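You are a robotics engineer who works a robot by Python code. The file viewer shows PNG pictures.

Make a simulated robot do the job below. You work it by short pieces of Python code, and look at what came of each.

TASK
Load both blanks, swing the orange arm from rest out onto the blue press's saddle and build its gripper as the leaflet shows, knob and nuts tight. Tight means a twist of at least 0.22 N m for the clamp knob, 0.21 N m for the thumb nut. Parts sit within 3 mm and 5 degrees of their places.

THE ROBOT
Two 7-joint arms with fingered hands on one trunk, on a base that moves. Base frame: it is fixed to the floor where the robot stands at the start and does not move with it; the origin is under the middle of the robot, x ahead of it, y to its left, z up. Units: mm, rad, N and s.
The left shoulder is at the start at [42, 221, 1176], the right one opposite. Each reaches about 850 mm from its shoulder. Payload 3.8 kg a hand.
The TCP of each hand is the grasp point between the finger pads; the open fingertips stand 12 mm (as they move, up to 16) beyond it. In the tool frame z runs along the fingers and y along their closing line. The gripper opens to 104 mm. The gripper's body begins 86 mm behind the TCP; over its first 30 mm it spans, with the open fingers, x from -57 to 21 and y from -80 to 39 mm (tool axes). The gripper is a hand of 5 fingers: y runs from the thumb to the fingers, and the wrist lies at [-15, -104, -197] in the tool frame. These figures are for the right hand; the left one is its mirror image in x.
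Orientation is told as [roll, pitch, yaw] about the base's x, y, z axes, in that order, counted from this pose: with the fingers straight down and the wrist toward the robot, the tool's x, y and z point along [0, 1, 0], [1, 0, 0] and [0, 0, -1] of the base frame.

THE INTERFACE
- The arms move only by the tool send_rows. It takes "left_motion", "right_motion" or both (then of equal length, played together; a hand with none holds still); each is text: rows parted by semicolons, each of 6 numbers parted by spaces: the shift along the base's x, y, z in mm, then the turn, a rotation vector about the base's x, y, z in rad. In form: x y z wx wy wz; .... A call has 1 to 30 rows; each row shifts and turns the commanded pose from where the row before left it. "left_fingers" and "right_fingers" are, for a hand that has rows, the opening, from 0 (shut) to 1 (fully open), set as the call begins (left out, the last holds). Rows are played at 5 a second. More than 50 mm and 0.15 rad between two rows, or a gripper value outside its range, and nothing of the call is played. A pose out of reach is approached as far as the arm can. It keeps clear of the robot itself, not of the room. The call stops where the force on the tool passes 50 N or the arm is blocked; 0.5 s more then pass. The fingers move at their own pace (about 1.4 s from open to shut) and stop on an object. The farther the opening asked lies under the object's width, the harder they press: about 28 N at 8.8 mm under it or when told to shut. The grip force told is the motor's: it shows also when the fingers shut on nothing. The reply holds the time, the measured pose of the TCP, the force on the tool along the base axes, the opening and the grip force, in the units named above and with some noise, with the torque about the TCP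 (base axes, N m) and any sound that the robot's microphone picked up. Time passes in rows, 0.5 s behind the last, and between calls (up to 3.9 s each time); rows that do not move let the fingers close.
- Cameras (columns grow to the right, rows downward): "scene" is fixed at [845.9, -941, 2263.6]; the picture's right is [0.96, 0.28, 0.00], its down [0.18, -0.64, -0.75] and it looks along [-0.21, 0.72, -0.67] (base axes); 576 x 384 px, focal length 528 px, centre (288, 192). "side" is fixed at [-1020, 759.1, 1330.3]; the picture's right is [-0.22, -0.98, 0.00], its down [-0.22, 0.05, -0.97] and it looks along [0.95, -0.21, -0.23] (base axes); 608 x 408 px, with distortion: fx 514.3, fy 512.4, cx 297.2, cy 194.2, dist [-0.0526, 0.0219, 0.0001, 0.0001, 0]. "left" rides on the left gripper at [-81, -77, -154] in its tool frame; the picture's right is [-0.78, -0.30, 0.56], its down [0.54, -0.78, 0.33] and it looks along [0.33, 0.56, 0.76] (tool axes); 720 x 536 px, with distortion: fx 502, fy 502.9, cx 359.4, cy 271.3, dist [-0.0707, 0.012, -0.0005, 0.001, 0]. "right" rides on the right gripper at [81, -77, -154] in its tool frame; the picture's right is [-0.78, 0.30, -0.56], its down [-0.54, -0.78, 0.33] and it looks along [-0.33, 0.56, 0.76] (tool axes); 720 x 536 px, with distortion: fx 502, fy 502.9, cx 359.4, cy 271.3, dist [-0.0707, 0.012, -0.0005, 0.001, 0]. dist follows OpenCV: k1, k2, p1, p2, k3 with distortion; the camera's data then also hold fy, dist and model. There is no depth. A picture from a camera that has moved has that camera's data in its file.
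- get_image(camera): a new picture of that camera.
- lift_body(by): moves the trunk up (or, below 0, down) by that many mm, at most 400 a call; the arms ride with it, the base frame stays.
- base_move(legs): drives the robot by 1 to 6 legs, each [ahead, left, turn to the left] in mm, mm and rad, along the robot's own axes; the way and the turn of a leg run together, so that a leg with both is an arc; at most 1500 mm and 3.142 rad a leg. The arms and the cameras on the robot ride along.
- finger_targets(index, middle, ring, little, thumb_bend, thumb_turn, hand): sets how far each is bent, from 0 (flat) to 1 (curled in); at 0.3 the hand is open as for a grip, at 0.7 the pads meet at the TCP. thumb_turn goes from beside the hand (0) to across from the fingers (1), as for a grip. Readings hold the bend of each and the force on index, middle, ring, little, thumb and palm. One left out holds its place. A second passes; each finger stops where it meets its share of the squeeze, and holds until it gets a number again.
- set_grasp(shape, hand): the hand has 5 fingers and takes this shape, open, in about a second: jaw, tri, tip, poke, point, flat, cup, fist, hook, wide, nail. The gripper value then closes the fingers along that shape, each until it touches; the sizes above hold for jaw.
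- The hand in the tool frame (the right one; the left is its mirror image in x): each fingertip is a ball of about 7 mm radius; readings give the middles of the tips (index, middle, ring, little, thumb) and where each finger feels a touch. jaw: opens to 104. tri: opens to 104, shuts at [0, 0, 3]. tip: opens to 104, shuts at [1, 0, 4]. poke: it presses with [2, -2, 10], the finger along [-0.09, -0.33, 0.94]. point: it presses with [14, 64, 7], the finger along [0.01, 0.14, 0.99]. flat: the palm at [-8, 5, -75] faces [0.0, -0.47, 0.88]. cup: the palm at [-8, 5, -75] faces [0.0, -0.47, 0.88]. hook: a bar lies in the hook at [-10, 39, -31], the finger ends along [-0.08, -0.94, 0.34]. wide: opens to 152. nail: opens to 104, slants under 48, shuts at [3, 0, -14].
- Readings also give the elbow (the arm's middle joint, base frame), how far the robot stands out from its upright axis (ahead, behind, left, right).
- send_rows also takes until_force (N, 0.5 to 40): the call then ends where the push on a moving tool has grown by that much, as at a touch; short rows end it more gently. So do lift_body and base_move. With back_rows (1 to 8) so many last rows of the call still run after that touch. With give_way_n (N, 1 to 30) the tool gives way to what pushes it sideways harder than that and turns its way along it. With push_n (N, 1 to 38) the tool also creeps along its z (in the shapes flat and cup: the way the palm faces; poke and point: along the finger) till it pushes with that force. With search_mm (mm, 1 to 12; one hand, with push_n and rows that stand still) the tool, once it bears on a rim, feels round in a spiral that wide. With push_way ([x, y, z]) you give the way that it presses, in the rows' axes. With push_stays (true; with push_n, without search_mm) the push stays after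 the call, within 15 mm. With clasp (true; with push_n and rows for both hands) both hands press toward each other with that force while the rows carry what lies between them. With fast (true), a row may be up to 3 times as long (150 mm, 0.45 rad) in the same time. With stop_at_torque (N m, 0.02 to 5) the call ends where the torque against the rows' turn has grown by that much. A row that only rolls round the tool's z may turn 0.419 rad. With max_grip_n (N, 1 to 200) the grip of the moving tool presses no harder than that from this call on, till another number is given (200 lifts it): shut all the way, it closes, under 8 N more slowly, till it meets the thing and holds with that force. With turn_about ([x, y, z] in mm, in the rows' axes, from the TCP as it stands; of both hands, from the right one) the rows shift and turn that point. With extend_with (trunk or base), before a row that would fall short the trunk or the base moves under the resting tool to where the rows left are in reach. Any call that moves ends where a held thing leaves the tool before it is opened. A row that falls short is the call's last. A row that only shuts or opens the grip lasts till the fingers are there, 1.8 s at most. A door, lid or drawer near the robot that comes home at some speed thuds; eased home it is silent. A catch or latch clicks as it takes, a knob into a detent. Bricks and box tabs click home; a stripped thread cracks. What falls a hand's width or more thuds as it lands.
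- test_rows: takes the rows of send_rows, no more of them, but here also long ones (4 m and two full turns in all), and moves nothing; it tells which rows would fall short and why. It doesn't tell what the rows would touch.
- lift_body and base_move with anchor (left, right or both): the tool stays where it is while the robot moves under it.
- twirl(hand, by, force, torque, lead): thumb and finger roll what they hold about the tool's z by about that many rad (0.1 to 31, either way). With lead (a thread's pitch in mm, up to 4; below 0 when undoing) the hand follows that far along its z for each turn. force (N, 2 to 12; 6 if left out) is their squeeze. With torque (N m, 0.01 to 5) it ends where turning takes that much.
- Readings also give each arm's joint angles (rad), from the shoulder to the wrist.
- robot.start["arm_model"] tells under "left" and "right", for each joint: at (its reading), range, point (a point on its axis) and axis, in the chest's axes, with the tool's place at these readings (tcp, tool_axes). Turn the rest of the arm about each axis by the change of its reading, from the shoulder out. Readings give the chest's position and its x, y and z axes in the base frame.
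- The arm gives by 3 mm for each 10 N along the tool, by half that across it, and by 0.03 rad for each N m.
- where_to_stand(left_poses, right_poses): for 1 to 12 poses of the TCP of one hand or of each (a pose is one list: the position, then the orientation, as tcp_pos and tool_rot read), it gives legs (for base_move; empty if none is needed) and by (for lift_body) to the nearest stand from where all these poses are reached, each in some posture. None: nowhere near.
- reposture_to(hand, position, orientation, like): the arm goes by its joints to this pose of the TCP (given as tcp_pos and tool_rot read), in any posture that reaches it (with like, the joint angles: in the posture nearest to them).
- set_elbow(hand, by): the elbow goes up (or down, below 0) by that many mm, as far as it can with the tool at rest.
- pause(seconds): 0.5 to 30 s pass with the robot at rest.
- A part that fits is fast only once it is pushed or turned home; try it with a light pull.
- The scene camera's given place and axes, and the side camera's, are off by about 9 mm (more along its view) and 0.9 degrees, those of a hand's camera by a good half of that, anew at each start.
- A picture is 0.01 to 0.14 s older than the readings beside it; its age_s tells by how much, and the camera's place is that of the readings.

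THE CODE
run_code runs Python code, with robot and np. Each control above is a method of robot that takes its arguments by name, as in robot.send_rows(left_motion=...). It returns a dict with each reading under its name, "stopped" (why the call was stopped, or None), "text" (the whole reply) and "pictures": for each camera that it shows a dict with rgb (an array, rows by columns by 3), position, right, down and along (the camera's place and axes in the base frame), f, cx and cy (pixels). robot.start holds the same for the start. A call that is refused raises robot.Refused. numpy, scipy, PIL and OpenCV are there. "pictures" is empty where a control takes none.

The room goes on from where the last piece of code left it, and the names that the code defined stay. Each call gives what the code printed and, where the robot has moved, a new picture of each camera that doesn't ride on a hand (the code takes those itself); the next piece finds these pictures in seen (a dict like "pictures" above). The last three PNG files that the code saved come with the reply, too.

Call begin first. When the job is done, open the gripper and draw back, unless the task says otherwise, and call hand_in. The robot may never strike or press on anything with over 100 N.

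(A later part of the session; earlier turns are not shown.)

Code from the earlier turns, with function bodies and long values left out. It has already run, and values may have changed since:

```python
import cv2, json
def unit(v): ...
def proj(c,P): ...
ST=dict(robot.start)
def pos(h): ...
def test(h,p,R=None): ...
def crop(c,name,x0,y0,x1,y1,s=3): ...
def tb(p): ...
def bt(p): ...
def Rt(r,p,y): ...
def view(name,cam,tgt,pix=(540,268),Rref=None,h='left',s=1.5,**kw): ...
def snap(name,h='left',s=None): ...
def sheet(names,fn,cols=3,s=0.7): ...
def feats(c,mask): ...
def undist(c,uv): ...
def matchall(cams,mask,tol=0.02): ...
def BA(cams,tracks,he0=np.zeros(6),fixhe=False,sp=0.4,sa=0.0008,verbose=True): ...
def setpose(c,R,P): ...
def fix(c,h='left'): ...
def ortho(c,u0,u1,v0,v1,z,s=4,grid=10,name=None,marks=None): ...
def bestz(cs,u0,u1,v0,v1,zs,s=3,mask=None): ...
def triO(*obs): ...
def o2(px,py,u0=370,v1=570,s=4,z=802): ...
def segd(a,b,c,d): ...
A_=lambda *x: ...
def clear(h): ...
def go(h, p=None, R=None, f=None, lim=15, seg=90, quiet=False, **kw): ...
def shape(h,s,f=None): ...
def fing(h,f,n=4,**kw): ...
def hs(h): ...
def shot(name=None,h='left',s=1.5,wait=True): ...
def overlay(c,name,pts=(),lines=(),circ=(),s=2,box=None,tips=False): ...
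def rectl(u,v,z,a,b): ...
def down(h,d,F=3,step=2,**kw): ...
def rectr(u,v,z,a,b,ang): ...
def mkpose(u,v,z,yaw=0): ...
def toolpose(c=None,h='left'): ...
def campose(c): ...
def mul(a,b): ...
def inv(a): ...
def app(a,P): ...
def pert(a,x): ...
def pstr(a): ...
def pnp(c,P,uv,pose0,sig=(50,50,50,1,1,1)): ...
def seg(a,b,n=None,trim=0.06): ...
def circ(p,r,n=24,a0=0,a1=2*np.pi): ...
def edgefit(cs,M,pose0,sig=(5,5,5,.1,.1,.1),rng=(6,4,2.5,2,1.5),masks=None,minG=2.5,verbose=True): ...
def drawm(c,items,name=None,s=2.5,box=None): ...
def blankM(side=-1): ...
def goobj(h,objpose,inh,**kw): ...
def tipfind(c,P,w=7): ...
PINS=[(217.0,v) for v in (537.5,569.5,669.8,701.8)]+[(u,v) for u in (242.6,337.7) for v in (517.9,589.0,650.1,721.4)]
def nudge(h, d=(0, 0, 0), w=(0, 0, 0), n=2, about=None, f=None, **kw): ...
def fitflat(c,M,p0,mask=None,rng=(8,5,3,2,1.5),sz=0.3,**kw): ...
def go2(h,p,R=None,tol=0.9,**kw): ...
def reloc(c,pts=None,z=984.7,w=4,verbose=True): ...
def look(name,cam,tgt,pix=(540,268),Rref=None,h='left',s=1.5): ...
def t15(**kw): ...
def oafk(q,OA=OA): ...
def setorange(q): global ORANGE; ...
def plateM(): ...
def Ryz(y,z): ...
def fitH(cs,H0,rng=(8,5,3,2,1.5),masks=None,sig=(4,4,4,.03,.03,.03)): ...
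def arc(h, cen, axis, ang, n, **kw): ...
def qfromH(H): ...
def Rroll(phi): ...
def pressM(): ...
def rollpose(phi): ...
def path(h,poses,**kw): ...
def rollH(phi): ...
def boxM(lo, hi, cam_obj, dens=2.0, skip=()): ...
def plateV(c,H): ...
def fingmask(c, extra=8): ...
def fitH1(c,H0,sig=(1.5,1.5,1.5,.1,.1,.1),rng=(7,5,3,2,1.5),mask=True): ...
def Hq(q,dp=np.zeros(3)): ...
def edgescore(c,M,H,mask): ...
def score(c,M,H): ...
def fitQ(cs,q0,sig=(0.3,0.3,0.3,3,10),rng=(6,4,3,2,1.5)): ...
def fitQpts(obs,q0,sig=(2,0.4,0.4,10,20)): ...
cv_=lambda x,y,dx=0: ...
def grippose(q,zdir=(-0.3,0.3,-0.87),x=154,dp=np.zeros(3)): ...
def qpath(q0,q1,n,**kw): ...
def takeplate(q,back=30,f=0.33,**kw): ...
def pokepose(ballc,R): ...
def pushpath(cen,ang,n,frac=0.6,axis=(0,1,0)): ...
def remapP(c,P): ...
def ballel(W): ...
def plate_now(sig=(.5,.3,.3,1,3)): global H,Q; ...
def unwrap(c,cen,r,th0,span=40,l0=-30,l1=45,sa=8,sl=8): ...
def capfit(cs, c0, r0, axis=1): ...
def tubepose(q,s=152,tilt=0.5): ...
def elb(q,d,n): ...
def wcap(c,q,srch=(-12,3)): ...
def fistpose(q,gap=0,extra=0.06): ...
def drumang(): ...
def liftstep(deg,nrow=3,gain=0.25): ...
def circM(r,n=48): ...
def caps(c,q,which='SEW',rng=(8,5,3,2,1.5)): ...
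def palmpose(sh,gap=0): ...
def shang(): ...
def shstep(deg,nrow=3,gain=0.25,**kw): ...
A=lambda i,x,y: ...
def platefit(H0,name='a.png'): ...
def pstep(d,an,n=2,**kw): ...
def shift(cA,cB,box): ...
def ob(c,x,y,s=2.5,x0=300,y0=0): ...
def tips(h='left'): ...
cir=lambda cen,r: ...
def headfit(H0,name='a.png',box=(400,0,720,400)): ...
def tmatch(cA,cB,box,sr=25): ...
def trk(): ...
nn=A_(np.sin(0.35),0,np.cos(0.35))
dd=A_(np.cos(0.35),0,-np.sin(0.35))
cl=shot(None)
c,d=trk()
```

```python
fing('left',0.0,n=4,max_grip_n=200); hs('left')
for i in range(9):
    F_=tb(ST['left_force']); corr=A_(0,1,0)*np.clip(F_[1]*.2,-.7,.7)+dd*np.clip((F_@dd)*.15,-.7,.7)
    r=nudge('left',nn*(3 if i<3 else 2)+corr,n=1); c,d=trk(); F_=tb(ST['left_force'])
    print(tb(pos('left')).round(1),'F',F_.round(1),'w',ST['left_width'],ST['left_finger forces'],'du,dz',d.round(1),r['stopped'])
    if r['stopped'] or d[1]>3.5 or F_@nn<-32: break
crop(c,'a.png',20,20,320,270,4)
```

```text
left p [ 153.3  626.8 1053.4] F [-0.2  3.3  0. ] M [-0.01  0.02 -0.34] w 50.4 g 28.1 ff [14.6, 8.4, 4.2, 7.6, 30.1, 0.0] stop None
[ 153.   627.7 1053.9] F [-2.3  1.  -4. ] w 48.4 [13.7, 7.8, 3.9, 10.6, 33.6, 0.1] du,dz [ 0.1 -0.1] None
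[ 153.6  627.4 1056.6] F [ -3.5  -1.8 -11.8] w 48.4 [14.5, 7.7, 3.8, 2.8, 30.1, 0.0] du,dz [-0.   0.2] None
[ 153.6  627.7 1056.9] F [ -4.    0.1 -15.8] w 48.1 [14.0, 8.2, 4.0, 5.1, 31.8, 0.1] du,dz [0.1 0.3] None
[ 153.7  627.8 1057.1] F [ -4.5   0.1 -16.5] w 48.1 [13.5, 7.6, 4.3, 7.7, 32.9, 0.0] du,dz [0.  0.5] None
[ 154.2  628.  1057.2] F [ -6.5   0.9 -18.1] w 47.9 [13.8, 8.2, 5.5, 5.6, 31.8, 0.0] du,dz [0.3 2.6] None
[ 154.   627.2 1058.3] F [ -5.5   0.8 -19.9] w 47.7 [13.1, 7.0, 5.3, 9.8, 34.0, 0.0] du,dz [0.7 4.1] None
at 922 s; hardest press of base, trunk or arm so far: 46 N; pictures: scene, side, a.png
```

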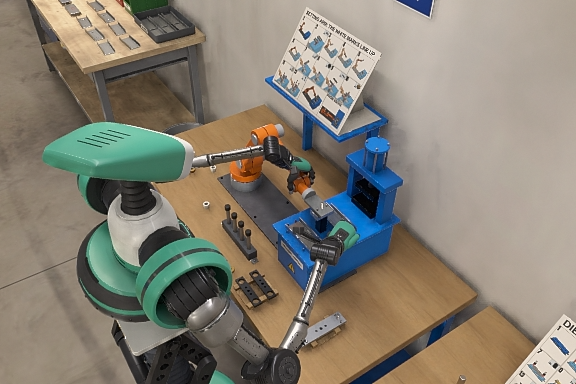

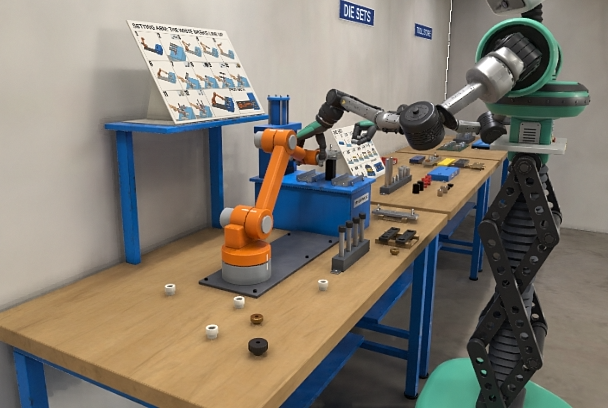

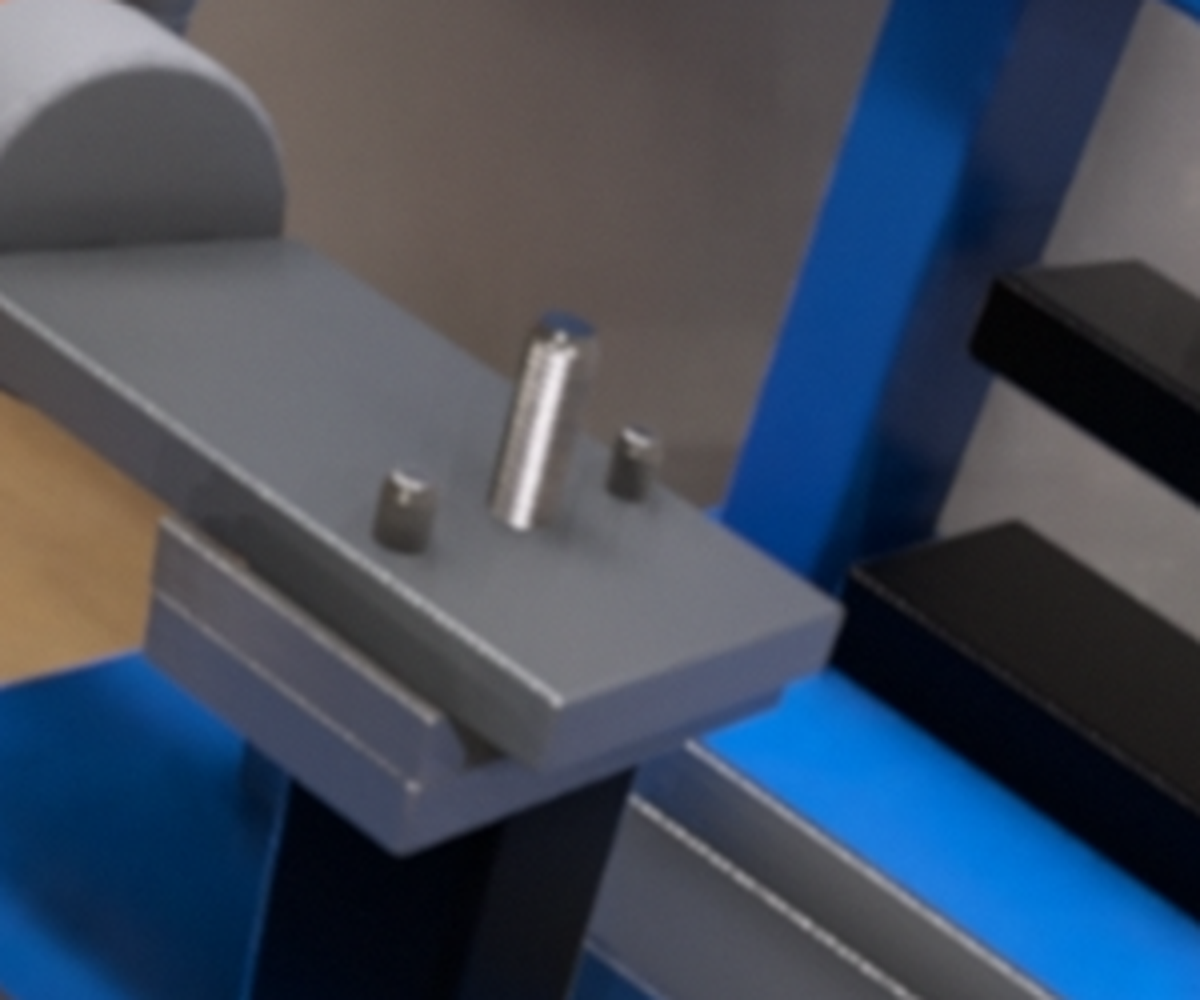

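```python
for i in range(5):
    r=nudge('left',nn*1.1,n=1); c,d=trk(); F_=tb(ST['left_force'])
    print(tb(pos('left')).round(1),'F',F_.round(1),'w',ST['left_width'],ST['left_finger forces'],'du,dz',d.round(1),'final u %.1f'%(d[0]+d[1]*.25),r['stopped'])
    if r['stopped'] or d[1]>6.1 or F_@nn<-32: break
```

```text
[ 154.   627.3 1058.7] F [ -6.    1.8 -20.3] w 47.7 [13.3, 7.0, 5.2, 9.7, 34.1, 0.1] du,dz [0.9 4.8] final u 2.1 None
[ 154.5  628.1 1058. ] F [ -6.1   1.7 -20.1] w 47.7 [13.4, 7.1, 5.6, 9.7, 33.6, 0.0] du,dz [1.1 5.7] final u 2.5 None
[ 154.5  628.  1058.2] F [ -6.3   2.3 -21.5] w 47.7 [13.7, 7.5, 5.8, 9.3, 33.6, 0.0] du,dz [1.3 6.5] final u 2.9 None
at 923 s; hardest press of base, trunk or arm so far: 46 N; pictures: scene, side
```

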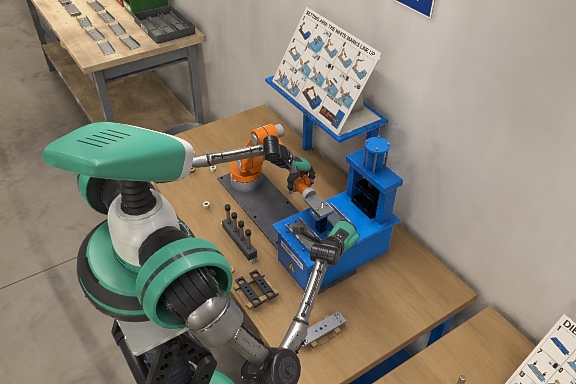

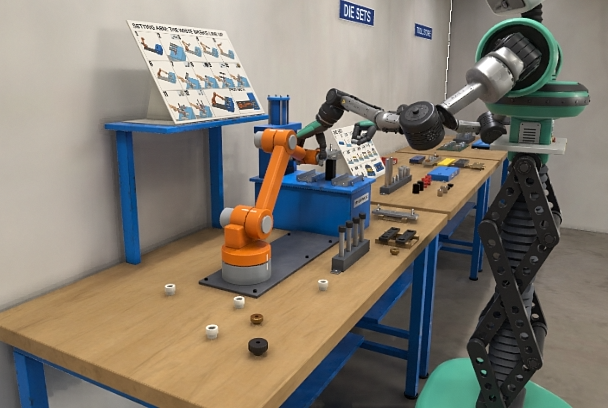

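```python
def rep():
    c,d=trk(); F_=tb(ST['left_force'])
    print(tb(pos('left')).round(1),'F',F_.round(1),'w',ST['left_width'],ST['left_finger forces'],'du,dz',d.round(1),'final u %.1f'%(d[0]+d[1]*.25),ST['stopped']); return c,d,F_
for i in range(6):
    F_=tb(ST['left_force'])
    if F_@nn>-3: break
    r=nudge('left',-nn*np.clip(-(F_@nn)*0.3,1,4)+A_(0,np.clip(F_[1]*.15,-.5,.5),0),n=1); c,d,F_=rep()
mm=unit(A_(0.8,0,-0.6))
for i in range(8):
    r=nudge('left',mm*1.3+A_(0,np.clip(F_[1]*.15,-.5,.5),0),n=1); c,d,F_=rep()
    if r['stopped'] or d[1]<4 or np.linalg.norm(F_)>14: break
```

```text
[ 154.5  628.1 1058. ] F [ -7.3   1.2 -16.5] w 47.6 [13.0, 6.9, 5.4, 10.3, 33.4, 0.0] du,dz [1.2 6.4] final u 2.8 None
[ 154.4  628.2 1057.8] F [ -6.1   0.5 -12.7] w 47.6 [13.3, 7.1, 5.0, 10.5, 33.0, 0.0] du,dz [1.  6.4] final u 2.6 None
[ 154.3  628.3 1057.6] F [-4.6 -0.4 -6.1] w 47.6 [13.3, 7.0, 4.5, 11.0, 32.8, 0.0] du,dz [1.  6.3] final u 2.6 None
[ 154.2  628.4 1057.5] F [-2.  -0.9 -4.5] w 47.6 [12.9, 6.7, 4.1, 10.4, 32.9, 0.0] du,dz [1.3 6.3] final u 2.8 None
[ 153.9  629.1 1057.1] F [-1.9  1.8 -2.8] w 47.6 [13.2, 7.1, 4.2, 12.2, 31.8, 0.0] du,dz [1.3 6.1] final u 2.8 None
[ 153.8  629.2 1056.9] F [-1.   0.6 -0.9] w 47.6 [13.1, 7.1, 4.0, 10.9, 32.2, 0.0] du,dz [1.2 5.9] final u 2.7 None
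[ 153.9  629.3 1056.8] F [-2.9 -2.4  2.2] w 47.7 [12.8, 7.0, 3.8, 10.6, 32.8, 0.1] du,dz [1.2 5.9] final u 2.7 None
[ 154.   629.3 1056.7] F [-4.7 -0.4  3.8] w 47.7 [12.9, 7.1, 4.0, 11.7, 32.3, 0.0] du,dz [1.2 5.9] final u 2.6 None
[ 154.2  628.1 1056.9] F [-6.4 -0.4  6.3] w 48.0 [13.0, 7.2, 4.1, 12.1, 32.3, 0.0] du,dz [1.3 5.9] final u 2.7 None
[ 154.3  628.  1056.9] F [-7.1  2.   5.3] w 48.0 [13.3, 7.3, 4.5, 13.0, 32.0, 0.1] du,dz [1.5 5.6] final u 2.9 None
[ 155.2  628.4 1056.2] F [-7.9  0.1  4.4] w 48.0 [12.9, 7.0, 4.5, 12.3, 32.6, 0.0] du,dz [2.  3.7] final u 2.9 None
at 928 s; hardest press of base, trunk or arm so far: 46 N; pictures: scene, side
```

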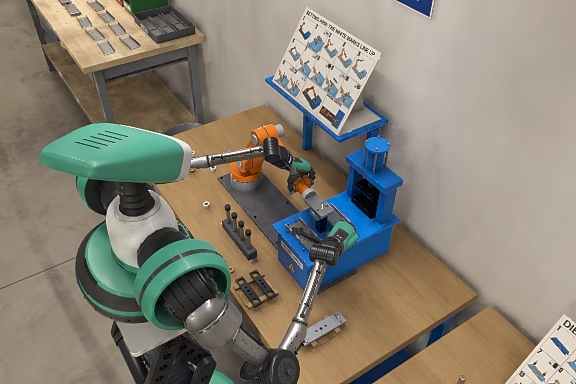

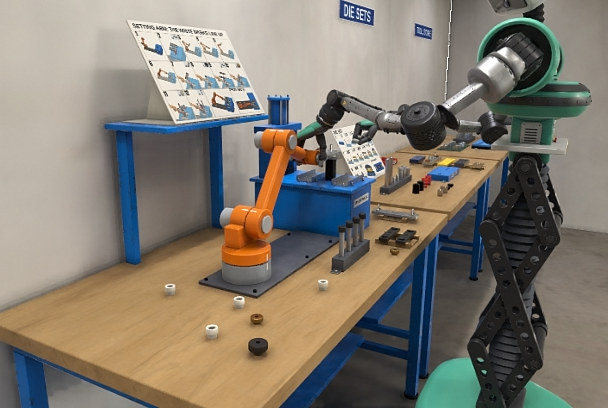

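```python
mm=unit(A_(0.5,0,-0.87))
for i in range(6):
    r=nudge('left',mm*1.1+A_(0,np.clip(F_[1]*.15,-.5,.5),0),n=1); c,d,F_=rep()
    if r['stopped'] or d[1]<0.2 or np.linalg.norm(F_)>12.5: break
crop(c,'a.png',20,20,320,270,4)
```

```text
[ 155.6  629.1 1055.9] F [-7.9  0.1  5.2] w 48.0 [12.9, 7.1, 4.5, 12.8, 32.5, 0.0] du,dz [2.3 3. ] final u 3.0 None
[ 155.9  628.1 1054.9] F [-9.6 -0.5  5. ] w 48.0 [12.7, 6.8, 4.6, 13.1, 32.9, 0.0] du,dz [2.6 1.7] final u 3.0 None
[ 156.   628.3 1054.8] F [-8.4  1.9  5.5] w 48.0 [12.9, 6.9, 4.8, 14.5, 32.5, 0.0] du,dz [2.5 0.7] final u 2.7 None
[ 156.   628.3 1054.7] F [-8.5  0.5  8. ] w 48.0 [12.9, 6.6, 4.6, 14.3, 32.6, 0.0] du,dz [2.5 0.9] final u 2.7 None
[ 156.2  628.4 1054.6] F [-10.6   1.9  10.1] w 47.9 [12.8, 6.9, 4.7, 14.9, 32.4, 0.1] du,dz [2.8 0.8] final u 3.0 None
at 930 s; hardest press of base, trunk or arm so far: 46 N; pictures: scene, side, a.png
```

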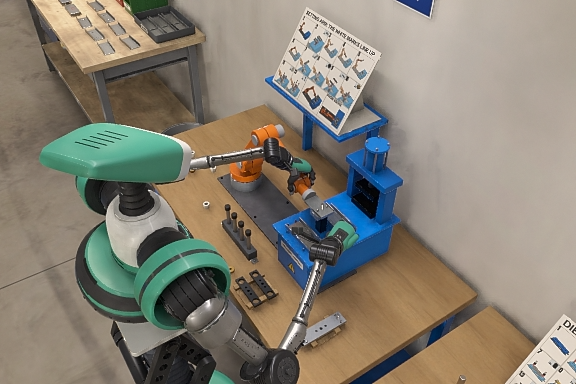

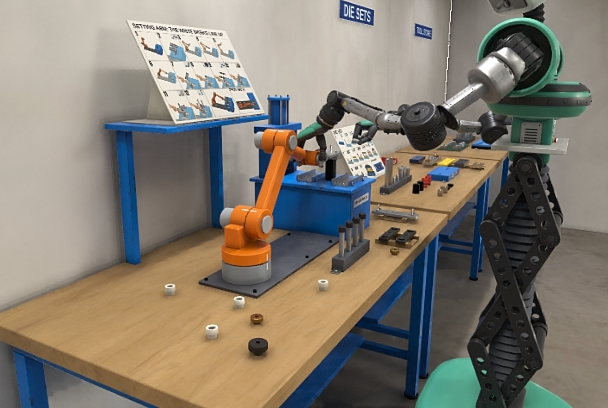

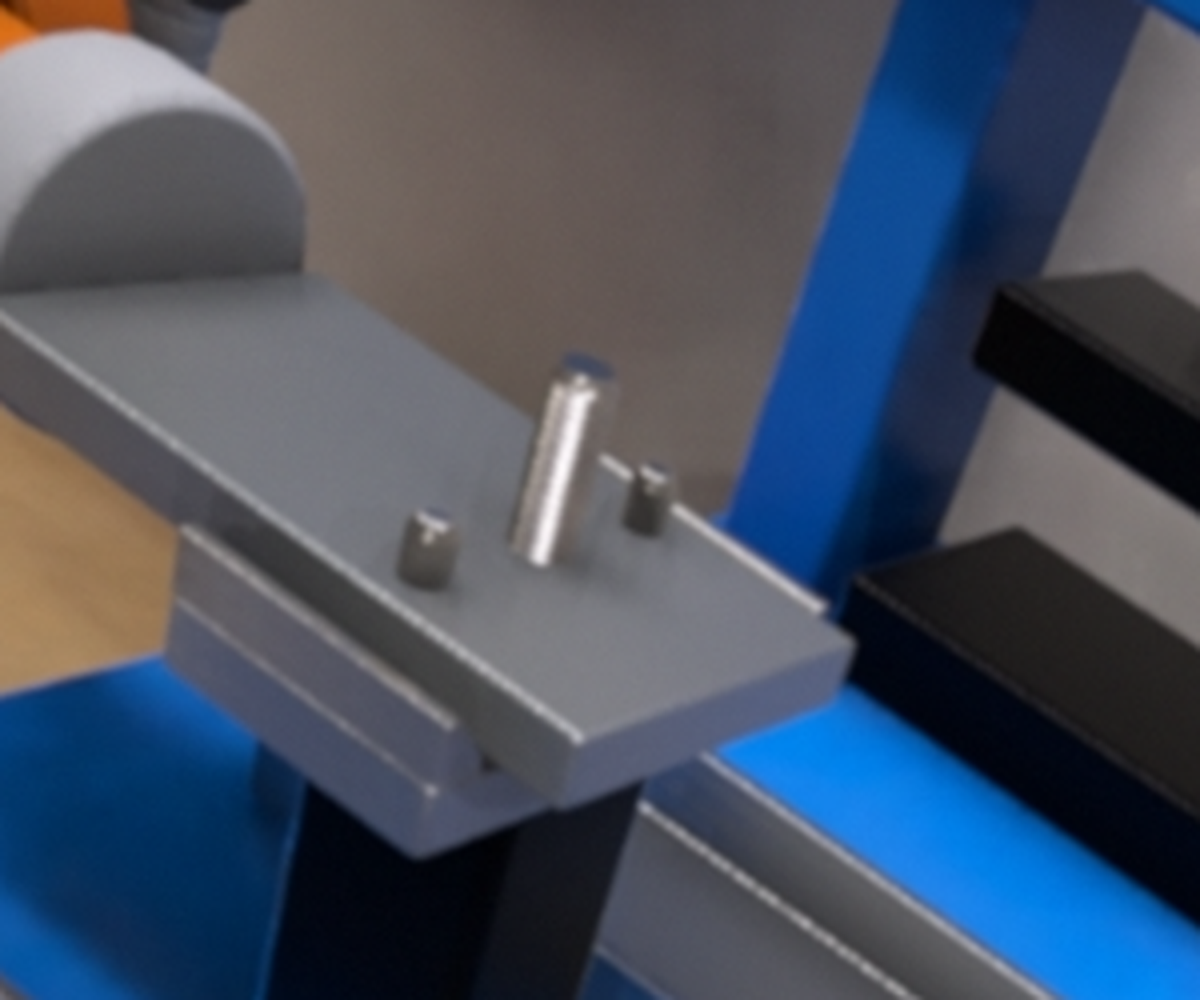

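```python
nudge('left',(-3,0,3.5),n=2); rep()
fing('left',0.85,n=5); c,d,F_=rep(); hs('left')
nudge('left',(0,0,80),n=8,until_force=4); hs('left'); c,d,F_=rep()
go('right',(520,500,1180),Rt(0.15,-0.2,0.2)); go('right',(700,370,1250),Rt(0,0,0))
go('left',(180,600,1180)); shape('left','tri',0.3)
P1=[look('p0',(260,470,1305),(293,619,1060),(520,230),Rt(0,0,0),s=0),
 look('p1',(370,520,1305),(293,619,1060),(520,230),Rt(0,0,0),s=0),
 look('p3',(190,560,1315),(293,619,1060),(520,230),Rt(0,0,-0.8),s=0)]
PR=[reloc(dict(c)) for c in P1]
for c,nm in zip(PR,'abc'): overlay(c,nm+'.png',pts=[(*p,984.7) for p in PINS]+[(292.4,619.3,1093.2),(292.4,601.3,1076.8),(292.4,637.4,1076.8)],s=4,box=(420,100,620,330))
```

```text
[ 156.   628.3 1054.8] F [-7.8 -0.7  3.9] w 47.9 [13.2, 7.0, 4.4, 12.3, 32.8, 0.1] du,dz [2.6 0.6] final u 2.8 None
[ 154.6  628.9 1053.6] F [-0.5  0.3  0.3] w 90.5 [0.0, 0.0, 0.0, 0.2, 0.1, 0.1] du,dz [2.5 0.6] final u 2.6 None
left p [ 154.6  628.9 1053.6] F [-0.5  0.3  0.3] M [-0.04  0.03  0.01] w 90.5 g 0.0 ff [0.0, 0.0, 0.0, 0.2, 0.1, 0.1] stop None
left p [ 160.2  627.7 1131.2] F [1.1 0.9 0.3] M [ 0.01 -0.02 -0.01] w 90.5 g 0.0 ff [0.1, 0.0, 0.0, 0.0, 0.0, 0.1] stop None
[ 160.2  627.7 1131.2] F [1.1 0.9 0.3] w 90.5 [0.1, 0.0, 0.0, 0.0, 0.0, 0.1] du,dz [2.5 0.6] final u 2.7 None
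right at [ 518.7  501.7 1181. ] err 2.4 0.004 clear (337, 'cam-orange4') elb [ 787.  159. 1191.] q [0.419, 0.778, -0.367, 2.234, 0.691, -1.328, 0.614]
right at [ 700.2  370.3 1249. ] err 1.1 0.008 clear (432, 'elbow-box4') elb [ 839.   57. 1225.] q [-0.101, 0.979, 0.613, 2.47, 1.134, -1.759, 0.473]
left at [ 180.1  600.9 1182.2] err 2.4 0.001 clear (196, 'wrist-orange3') elb [  -8.  255. 1237.] q [0.88, 0.621, -0.641, 1.73, 0.632, -1.539, 0.611]
p0 tcp [ 206.  556. 1144.] [-0.132 -0.028 -0.076]
left at [ 206.1  554.5 1143.4] err 1.6 0.008 clear (182, 'wrist-orange4') elb [ -31.  212. 1210.] q [0.674, 0.714, -0.588, 1.92, 0.703, -1.4, 0.674]
p1 tcp [ 250.  564. 1164.] [0.219 0.12  0.141]
left at [ 251.8  563.3 1162.6] err 2.4 0.006 clear (197, 'wrist-orange4') elb [  55.  292. 1240.] q [1.005, 0.393, -0.867, 1.662, 0.452, -1.869, 0.799]
p3 tcp [ 198.  646. 1145.] [-0.131  0.094 -0.875]
left at [ 197.7  645.4 1147.2] err 2.1 0.007 clear (96, 'wrist-box3') elb [  48.  306. 1273.] q [1.11, 0.398, -0.621, 0.977, 1.166, -1.466, -0.543]
reloc 5 [ 0.802 -0.107 -1.317 -0.001 -0.     0.002] [-0.3  0.   0.1 -0.   0.  -0.   1.3  0.8 -0.4 -1.3]
reloc 6 [ 0.301  0.245 -0.609 -0.     0.    -0.   ] [ 0.1 -0.1  0.   0.3  0.1 -0.2  0.2  0.3 -0.6 -0.9 -0.1  0.1]
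reloc 8 [-0.274 -0.48  -0.538 -0.001  0.     0.   ] [-0.1 -0.   0.1  0.  -0.1 -0.   0.   0.1  0.  -0.1  0.5  0.   0.   0.3 -1.  -1.3]
at 954 s; hardest press of base, trunk or arm so far: 46 N; pictures: scene, side, a.png, b.png, c.png
```

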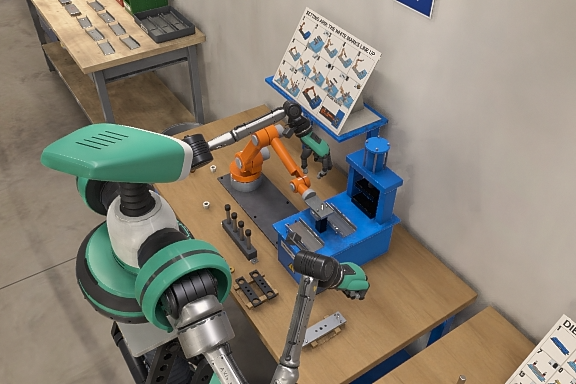

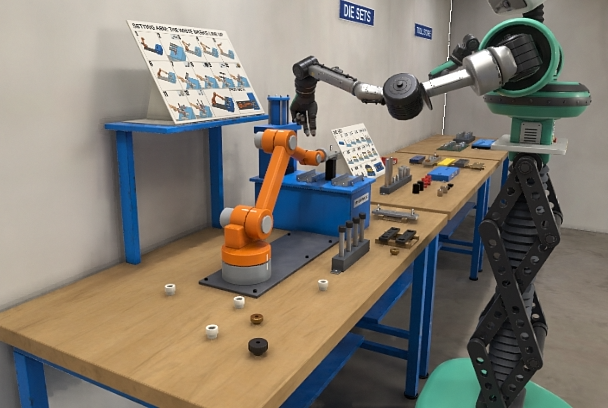

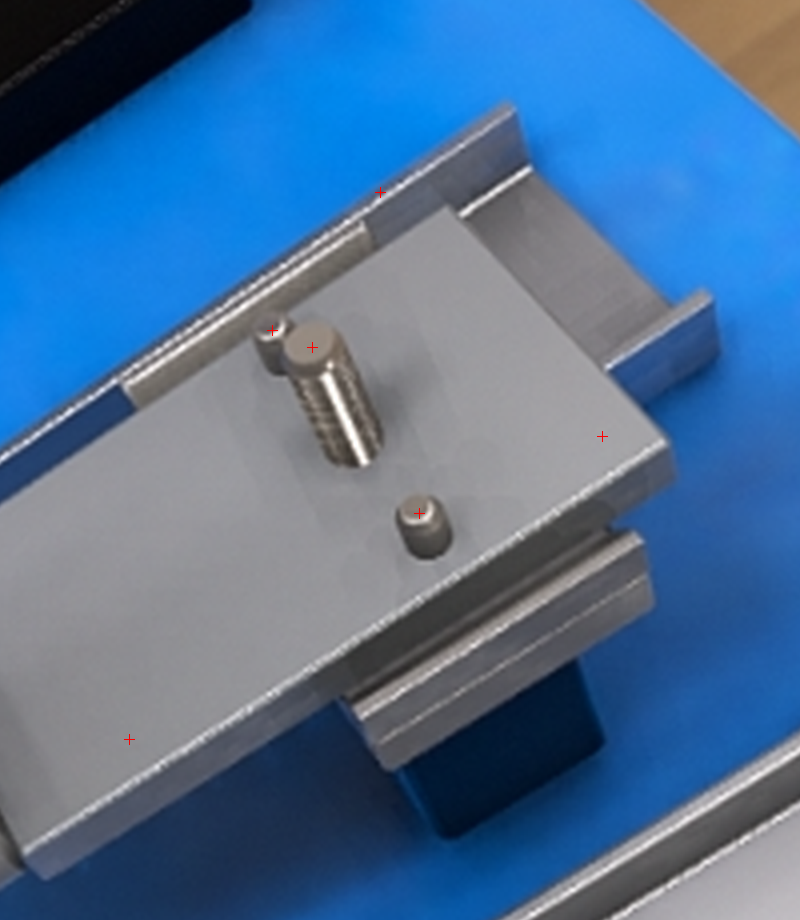

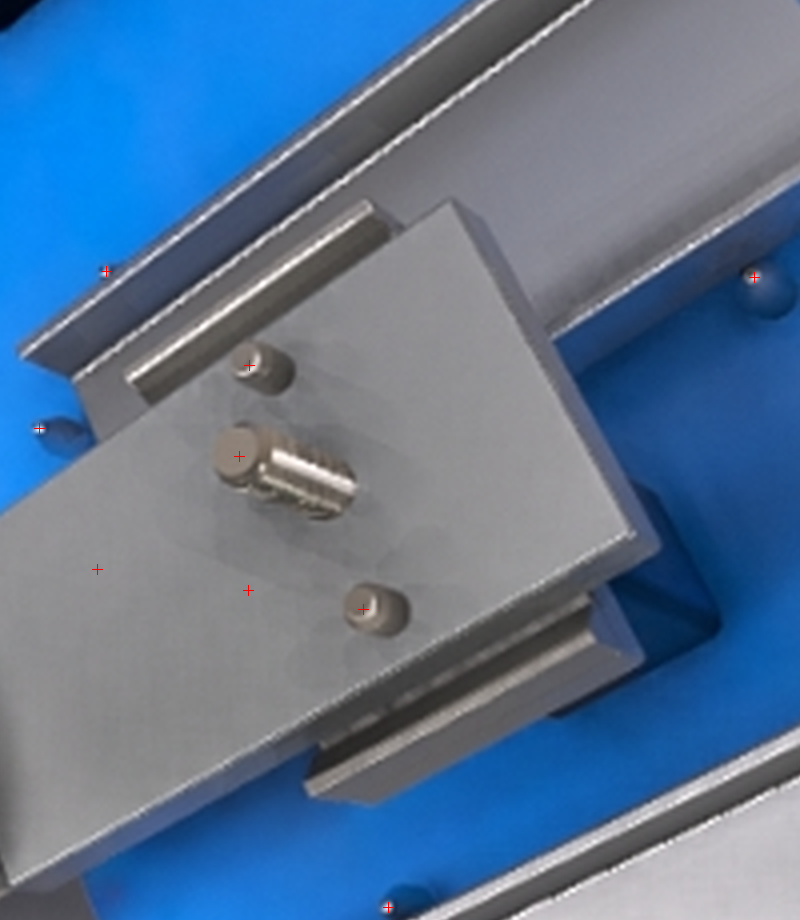

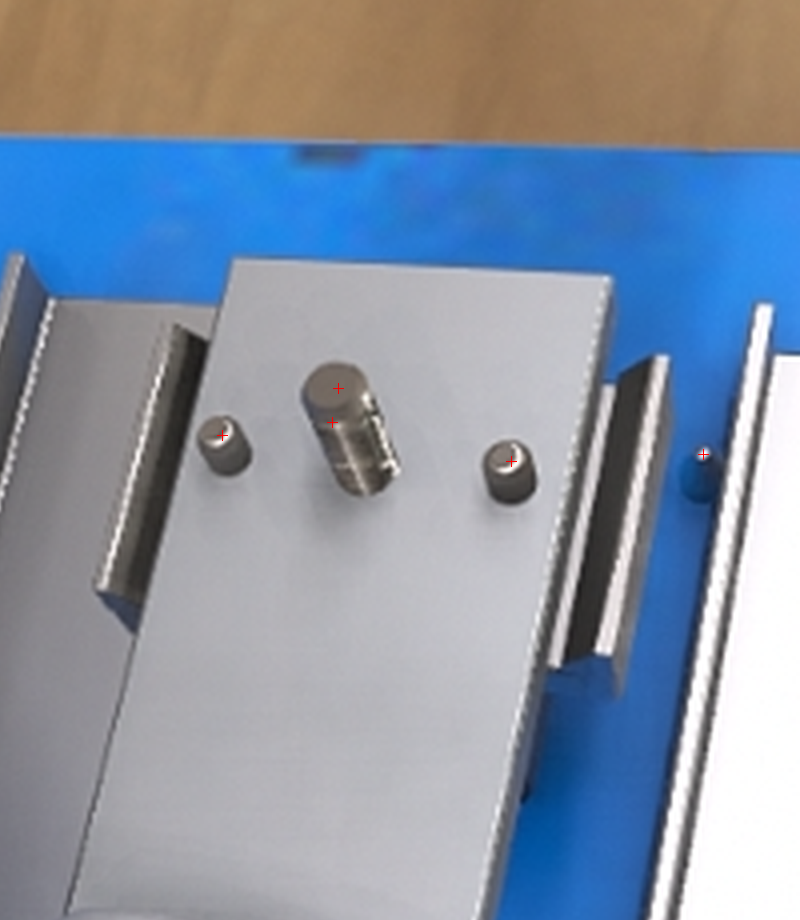

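```python
Q=np.radians([0,55,-75,20,0]); setorange(Q); STUD=A_(292.3,619.7,1069.2)
go('left',(120,500,1240),Rt(0,0,-0.3)); go('left',(40,420,1250),Rt(0,0,0))
shape('right','tri',0.62)
RB=Rt(0,0,np.pi/2)
print(test('right',bt((600,450,1100)),Rt(0,0,0.8)).split('\n')[0])
go('right',(600,450,1100),Rt(0,0,0.8))
print(test('right',bt((529,460,823)),RB).split('\n')[0])
```

```text
left at [ 120.6  501.5 1239.4] err 1.7 0.006 clear (230, 'wrist-orange2') elb [ -89.  180. 1260.] q [0.703, 0.97, -0.342, 2.059, 1.087, -1.559, 0.349]
left at [  40.5  419.4 1249.8] err 0.8 0.008 clear (269, 'wrist-orange2') elb [-126.   75. 1275.] q [0.019, 1.171, 0.386, 2.33, 1.148, -1.592, 0.56]
every row is in reach
right at [ 600.5  452.2 1098.8] err 2.6 0.010 clear (341, 'wrist-box0') elb [ 818.  104. 1205.] q [0.154, 0.922, -0.136, 2.082, 1.201, -1.285, -0.29]
every row is in reach
at 966 s; hardest press of base, trunk or arm so far: 46 N; pictures: scene, side
```

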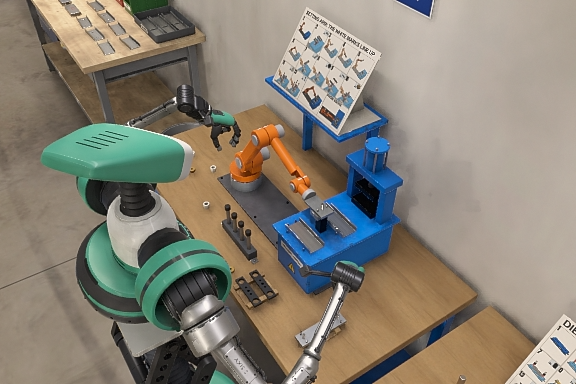

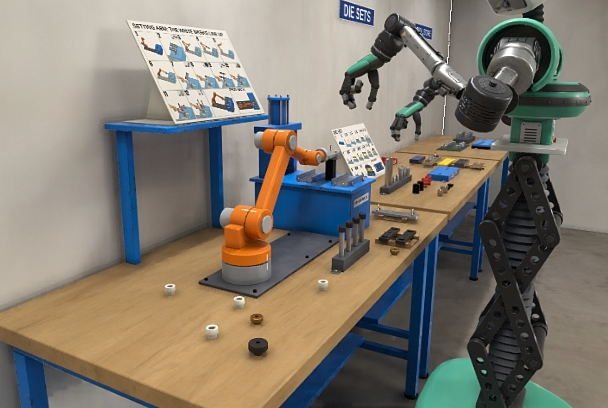

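```python
def barM(L=85,W=21.6):
    return np.vstack([seg((-L,-W,0),(L,-W,0)),seg((-L,W,0),(L,W,0)),seg((L,-W,0),(L,W,0)),seg((-L,-W,0),(-L,W,0)),circ((0,0,0),5.25),circ((18,0,0),4.15,16),circ((-18,0,0),4.15,16)])
go('right',(560,520,920),RB); cb=[shot(None,'right')]
go('right',(580,480,890),Rt(0,0,0.9)); cb.append(shot(None,'right'))
go2('right',(529,460,890),RB); cb.append(shot(None,'right'))
B0=mkpose(528.8,460.2,824,np.pi/2)
for c,nm in zip(cb,'abc'): drawm(c,[(barM(),B0)],nm+'.png',s=2,box=(0,100,500,536))
```

```text
right at [562.9 521.9 919.3] err 3.5 0.007 clear (201, 'wrist-box0') elb [ 716.  214. 1171.] q [0.586, 0.503, -0.564, 1.119, 1.333, -1.363, -1.457]
right at [577.6 481.5 888.8] err 3.1 0.007 clear (193, 'wrist-box4') elb [ 754.  116. 1141.] q [0.175, 0.642, -0.421, 1.548, 1.08, -0.956, -0.737]
right at [529.9 459.5 890.3] clear (162, 'wrist-box0') q [0.389, 0.567, -0.59, 1.377, 1.304, -1.262, -1.335]
at 976 s; hardest press of base, trunk or arm so far: 46 N; pictures: scene, side, a.png, b.png, c.png
```

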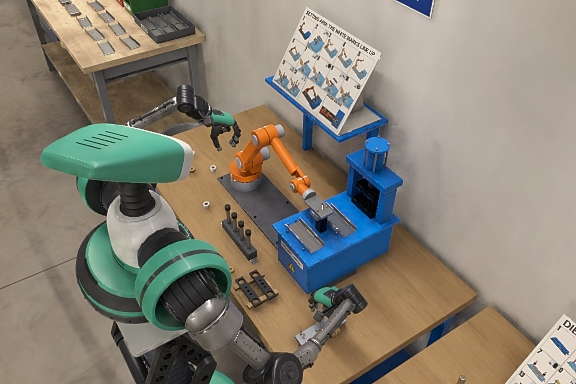

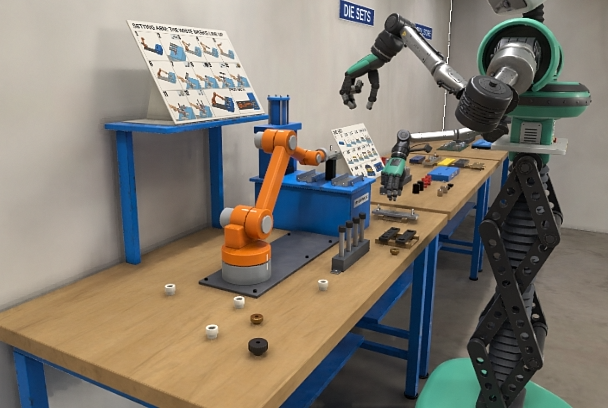

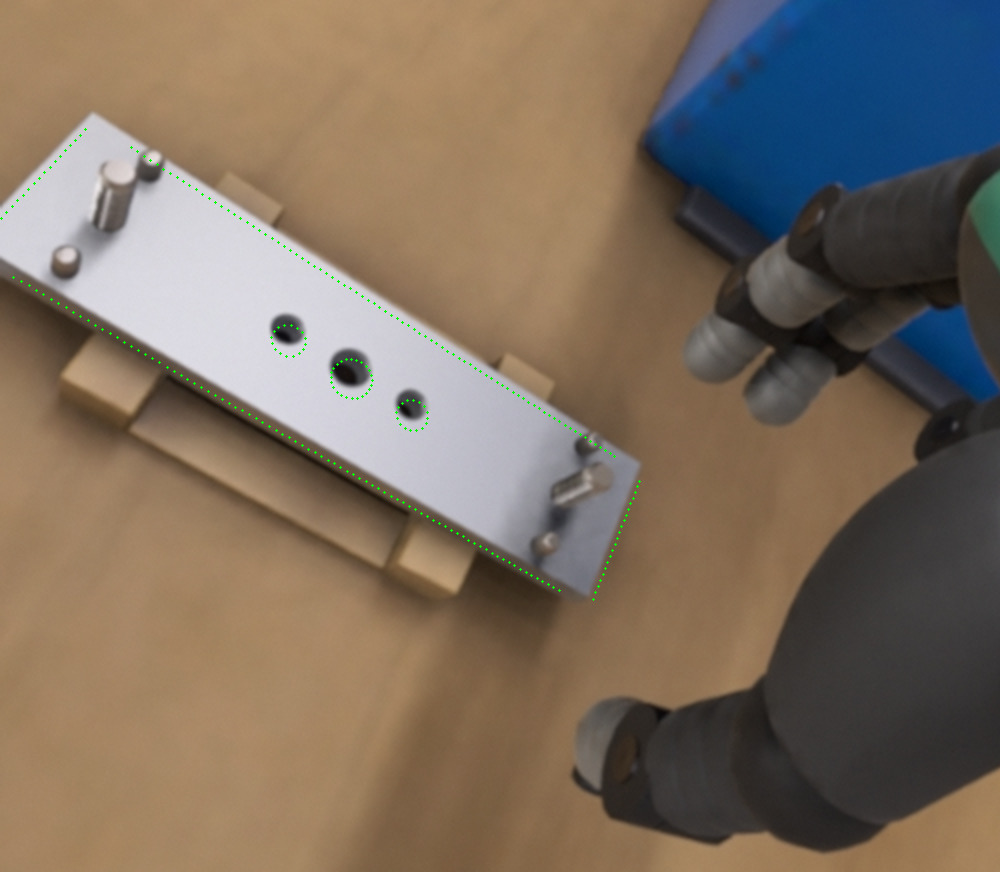

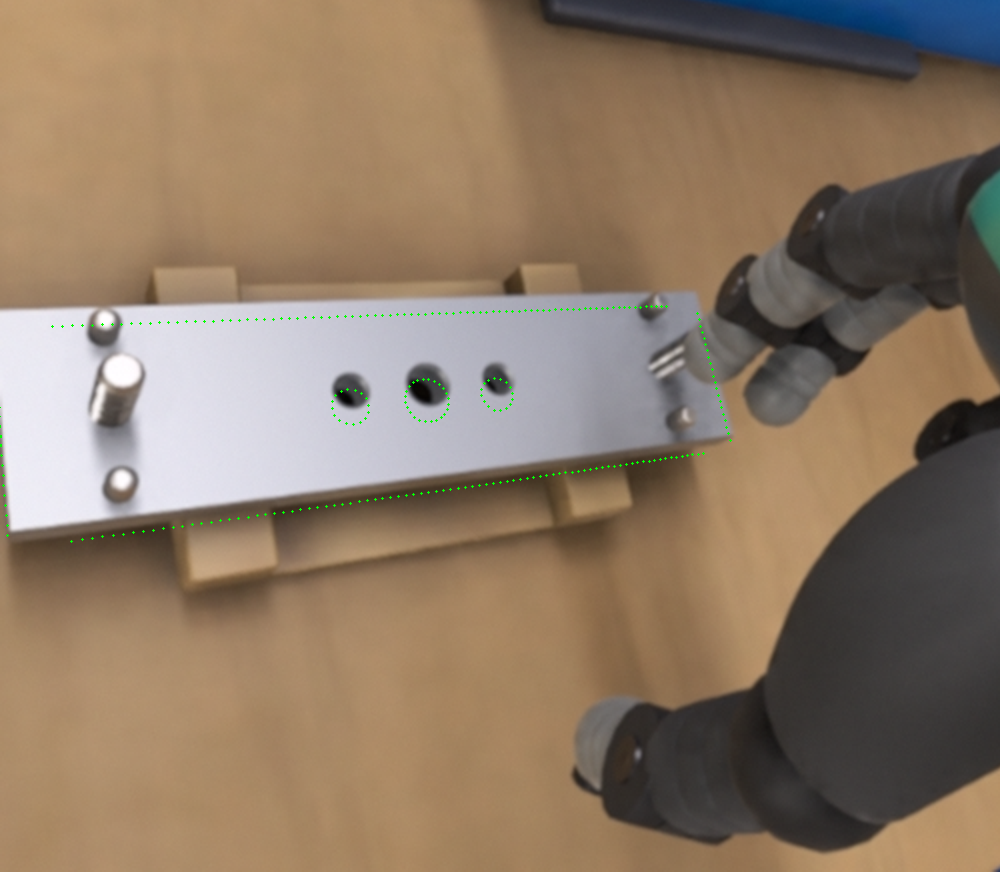

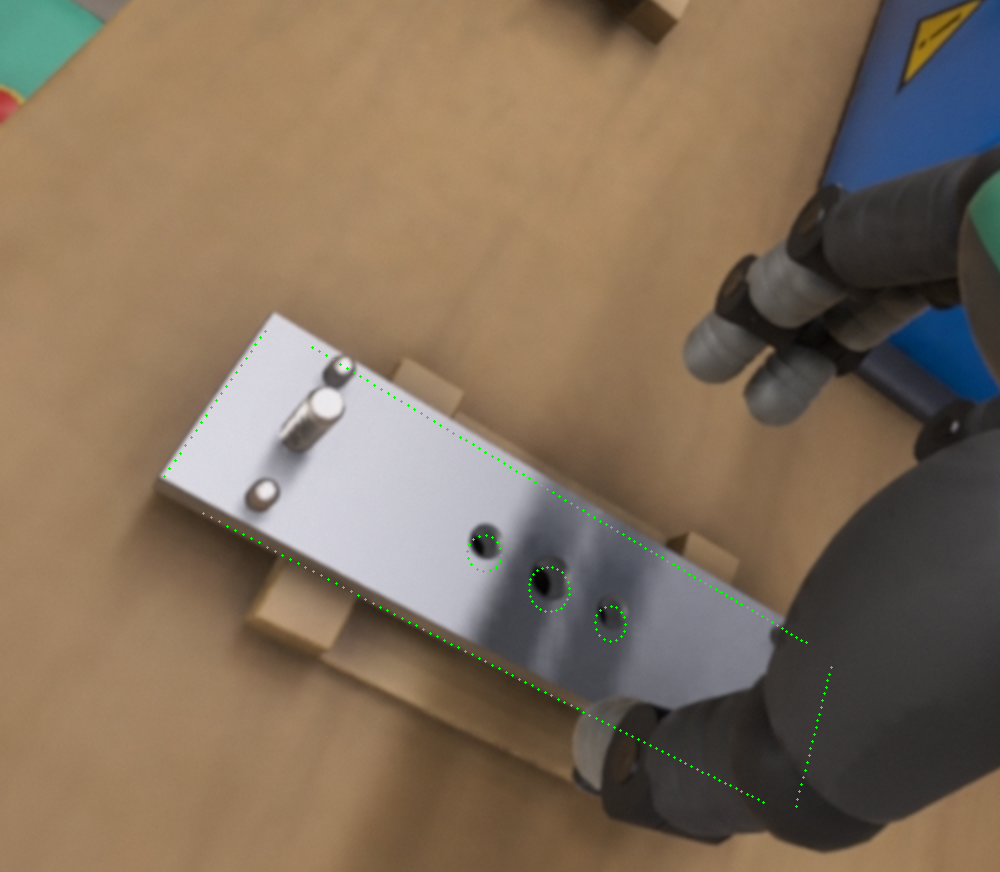

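```python
def hmask(c,extra=0):
    h=c['hand']; m=np.full((536,720),255,np.uint8)
    cv2.fillPoly(m,[np.array([[0,215],[160,150],[210,155],[305,205],[290,300],[290,370],[312,425],[310,480],[250,522],[125,445],[90,536],[0,536]])],0)
    if h=='right': m=m[:,::-1].copy()
    tp=c.get('tips',ST[h+'_fingertips'])
    for t,root,r in ((tp[0],(285,235),24),(tp[1],(270,250),22),(tp[4],(300,470),32)):
        x,y=proj(c,c['tcp']+c['R']@np.array(t))[0]; cv2.line(m,(int(x),int(y)),root if h=='left' else (719-root[0],root[1]),0,2*(r+extra))
    return m
_shot=shot
def shot(name=None,h='left',s=1.5,wait=True):
    c=_shot(name,h,s,wait); c['tips']=np.array(ST[h+'_fingertips']); return c
B1=edgefit(cb,barM(),pert(B0,A_(-3,0,0,0,0,0)),sig=(5,5,5,.005,.005,.05),rng=(5,3,2,1.5),masks=[hmask(c) for c in cb])
for c in cb: fitflat(c,barM(),B1,hmask(c),rng=(3,2,1.5))
drawm(cb[2],[(barM(),B1)],'a.png',s=2,box=(0,100,500,536))
print(np.array(ST['right_fingertips']))
```

```text
fit pos [525.99 459.22 823.43] rpy(deg) [ 1.09  0.8  90.49] n 455 / 804 med 0.21
fit pos [526.31 458.64 824.03] rpy(deg) [ 1.09  0.73 90.4 ] n 259 / 268 med 0.25
fit pos [525.11 460.68 824.72] rpy(deg) [ 1.13  0.78 90.44] n 216 / 268 med 0.23
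fit pos [525.94 459.36 823.5 ] rpy(deg) [ 1.07  0.78 90.57] n 202 / 268 med 0.13
[[  7.6  38.9   4.3]
 [ -9.1  39.7   4.7]
 [-25.5  -7.1 -55.9]
 [-36.1  -8.3 -63. ]
 [  0.7 -39.8   2.5]]
at 976 s; hardest press of base, trunk or arm so far: 46 N; pictures: a.png
```

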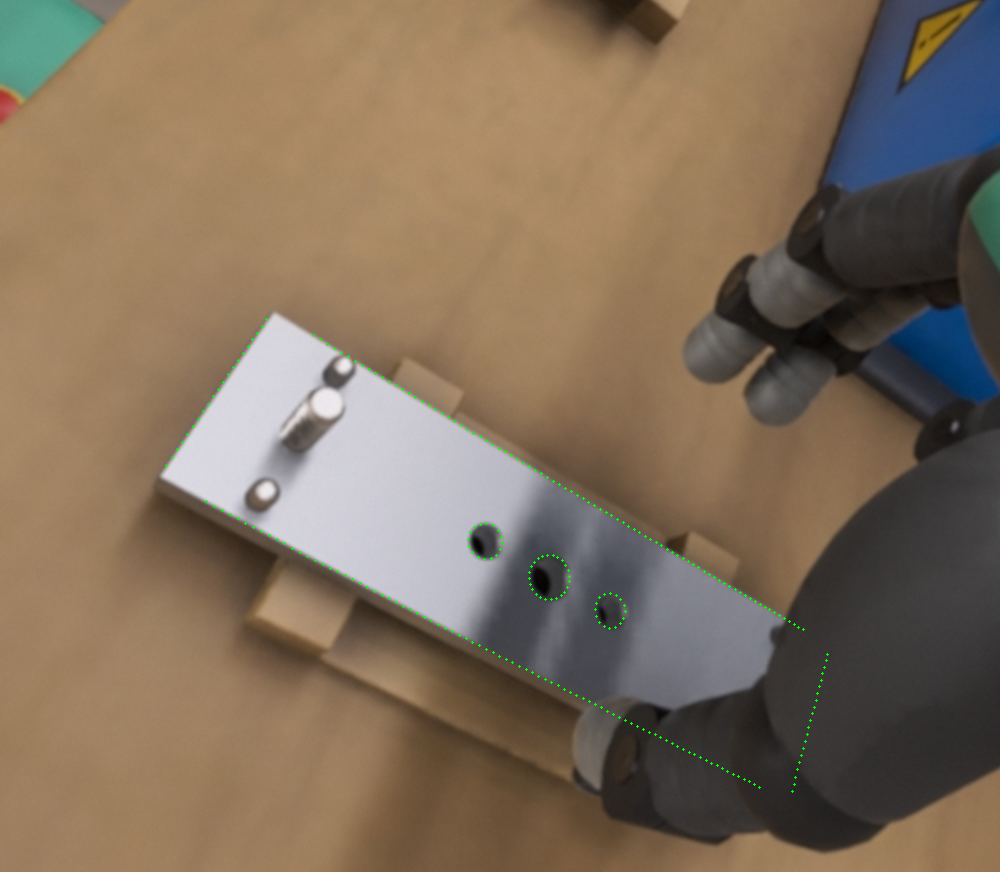

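```python
RB=Rt(0,0,np.pi/2+0.008)
go2('right',(526,459.3,848),RB)
c=shot(None,'right'); B2=fitflat(c,barM(),mkpose(526,459.3,823.5,np.pi/2+.008),hmask(c),rng=(4,3,2,1.5))
M2=np.vstack([seg((-85,-21.6,-8),(85,-21.6,-8),20),seg((-85,-21.6,-10),(85,-21.6,-10),20)])
drawm(c,[(barM(),B2),(M2,B2)],'a.png',s=4,box=(0,200,330,480))
```

```text
right at [528.9 459.6 848.3] clear (148, 'wrist-box0') q [0.394, 0.501, -0.613, 1.227, 1.293, -1.206, -1.443]
fit pos [525.84 459.51 824.93] rpy(deg) [ 0.06  0.04 90.22] n 188 / 268 med 0.25
at 978 s; hardest press of base, trunk or arm so far: 46 N; pictures: scene, side, a.png
```

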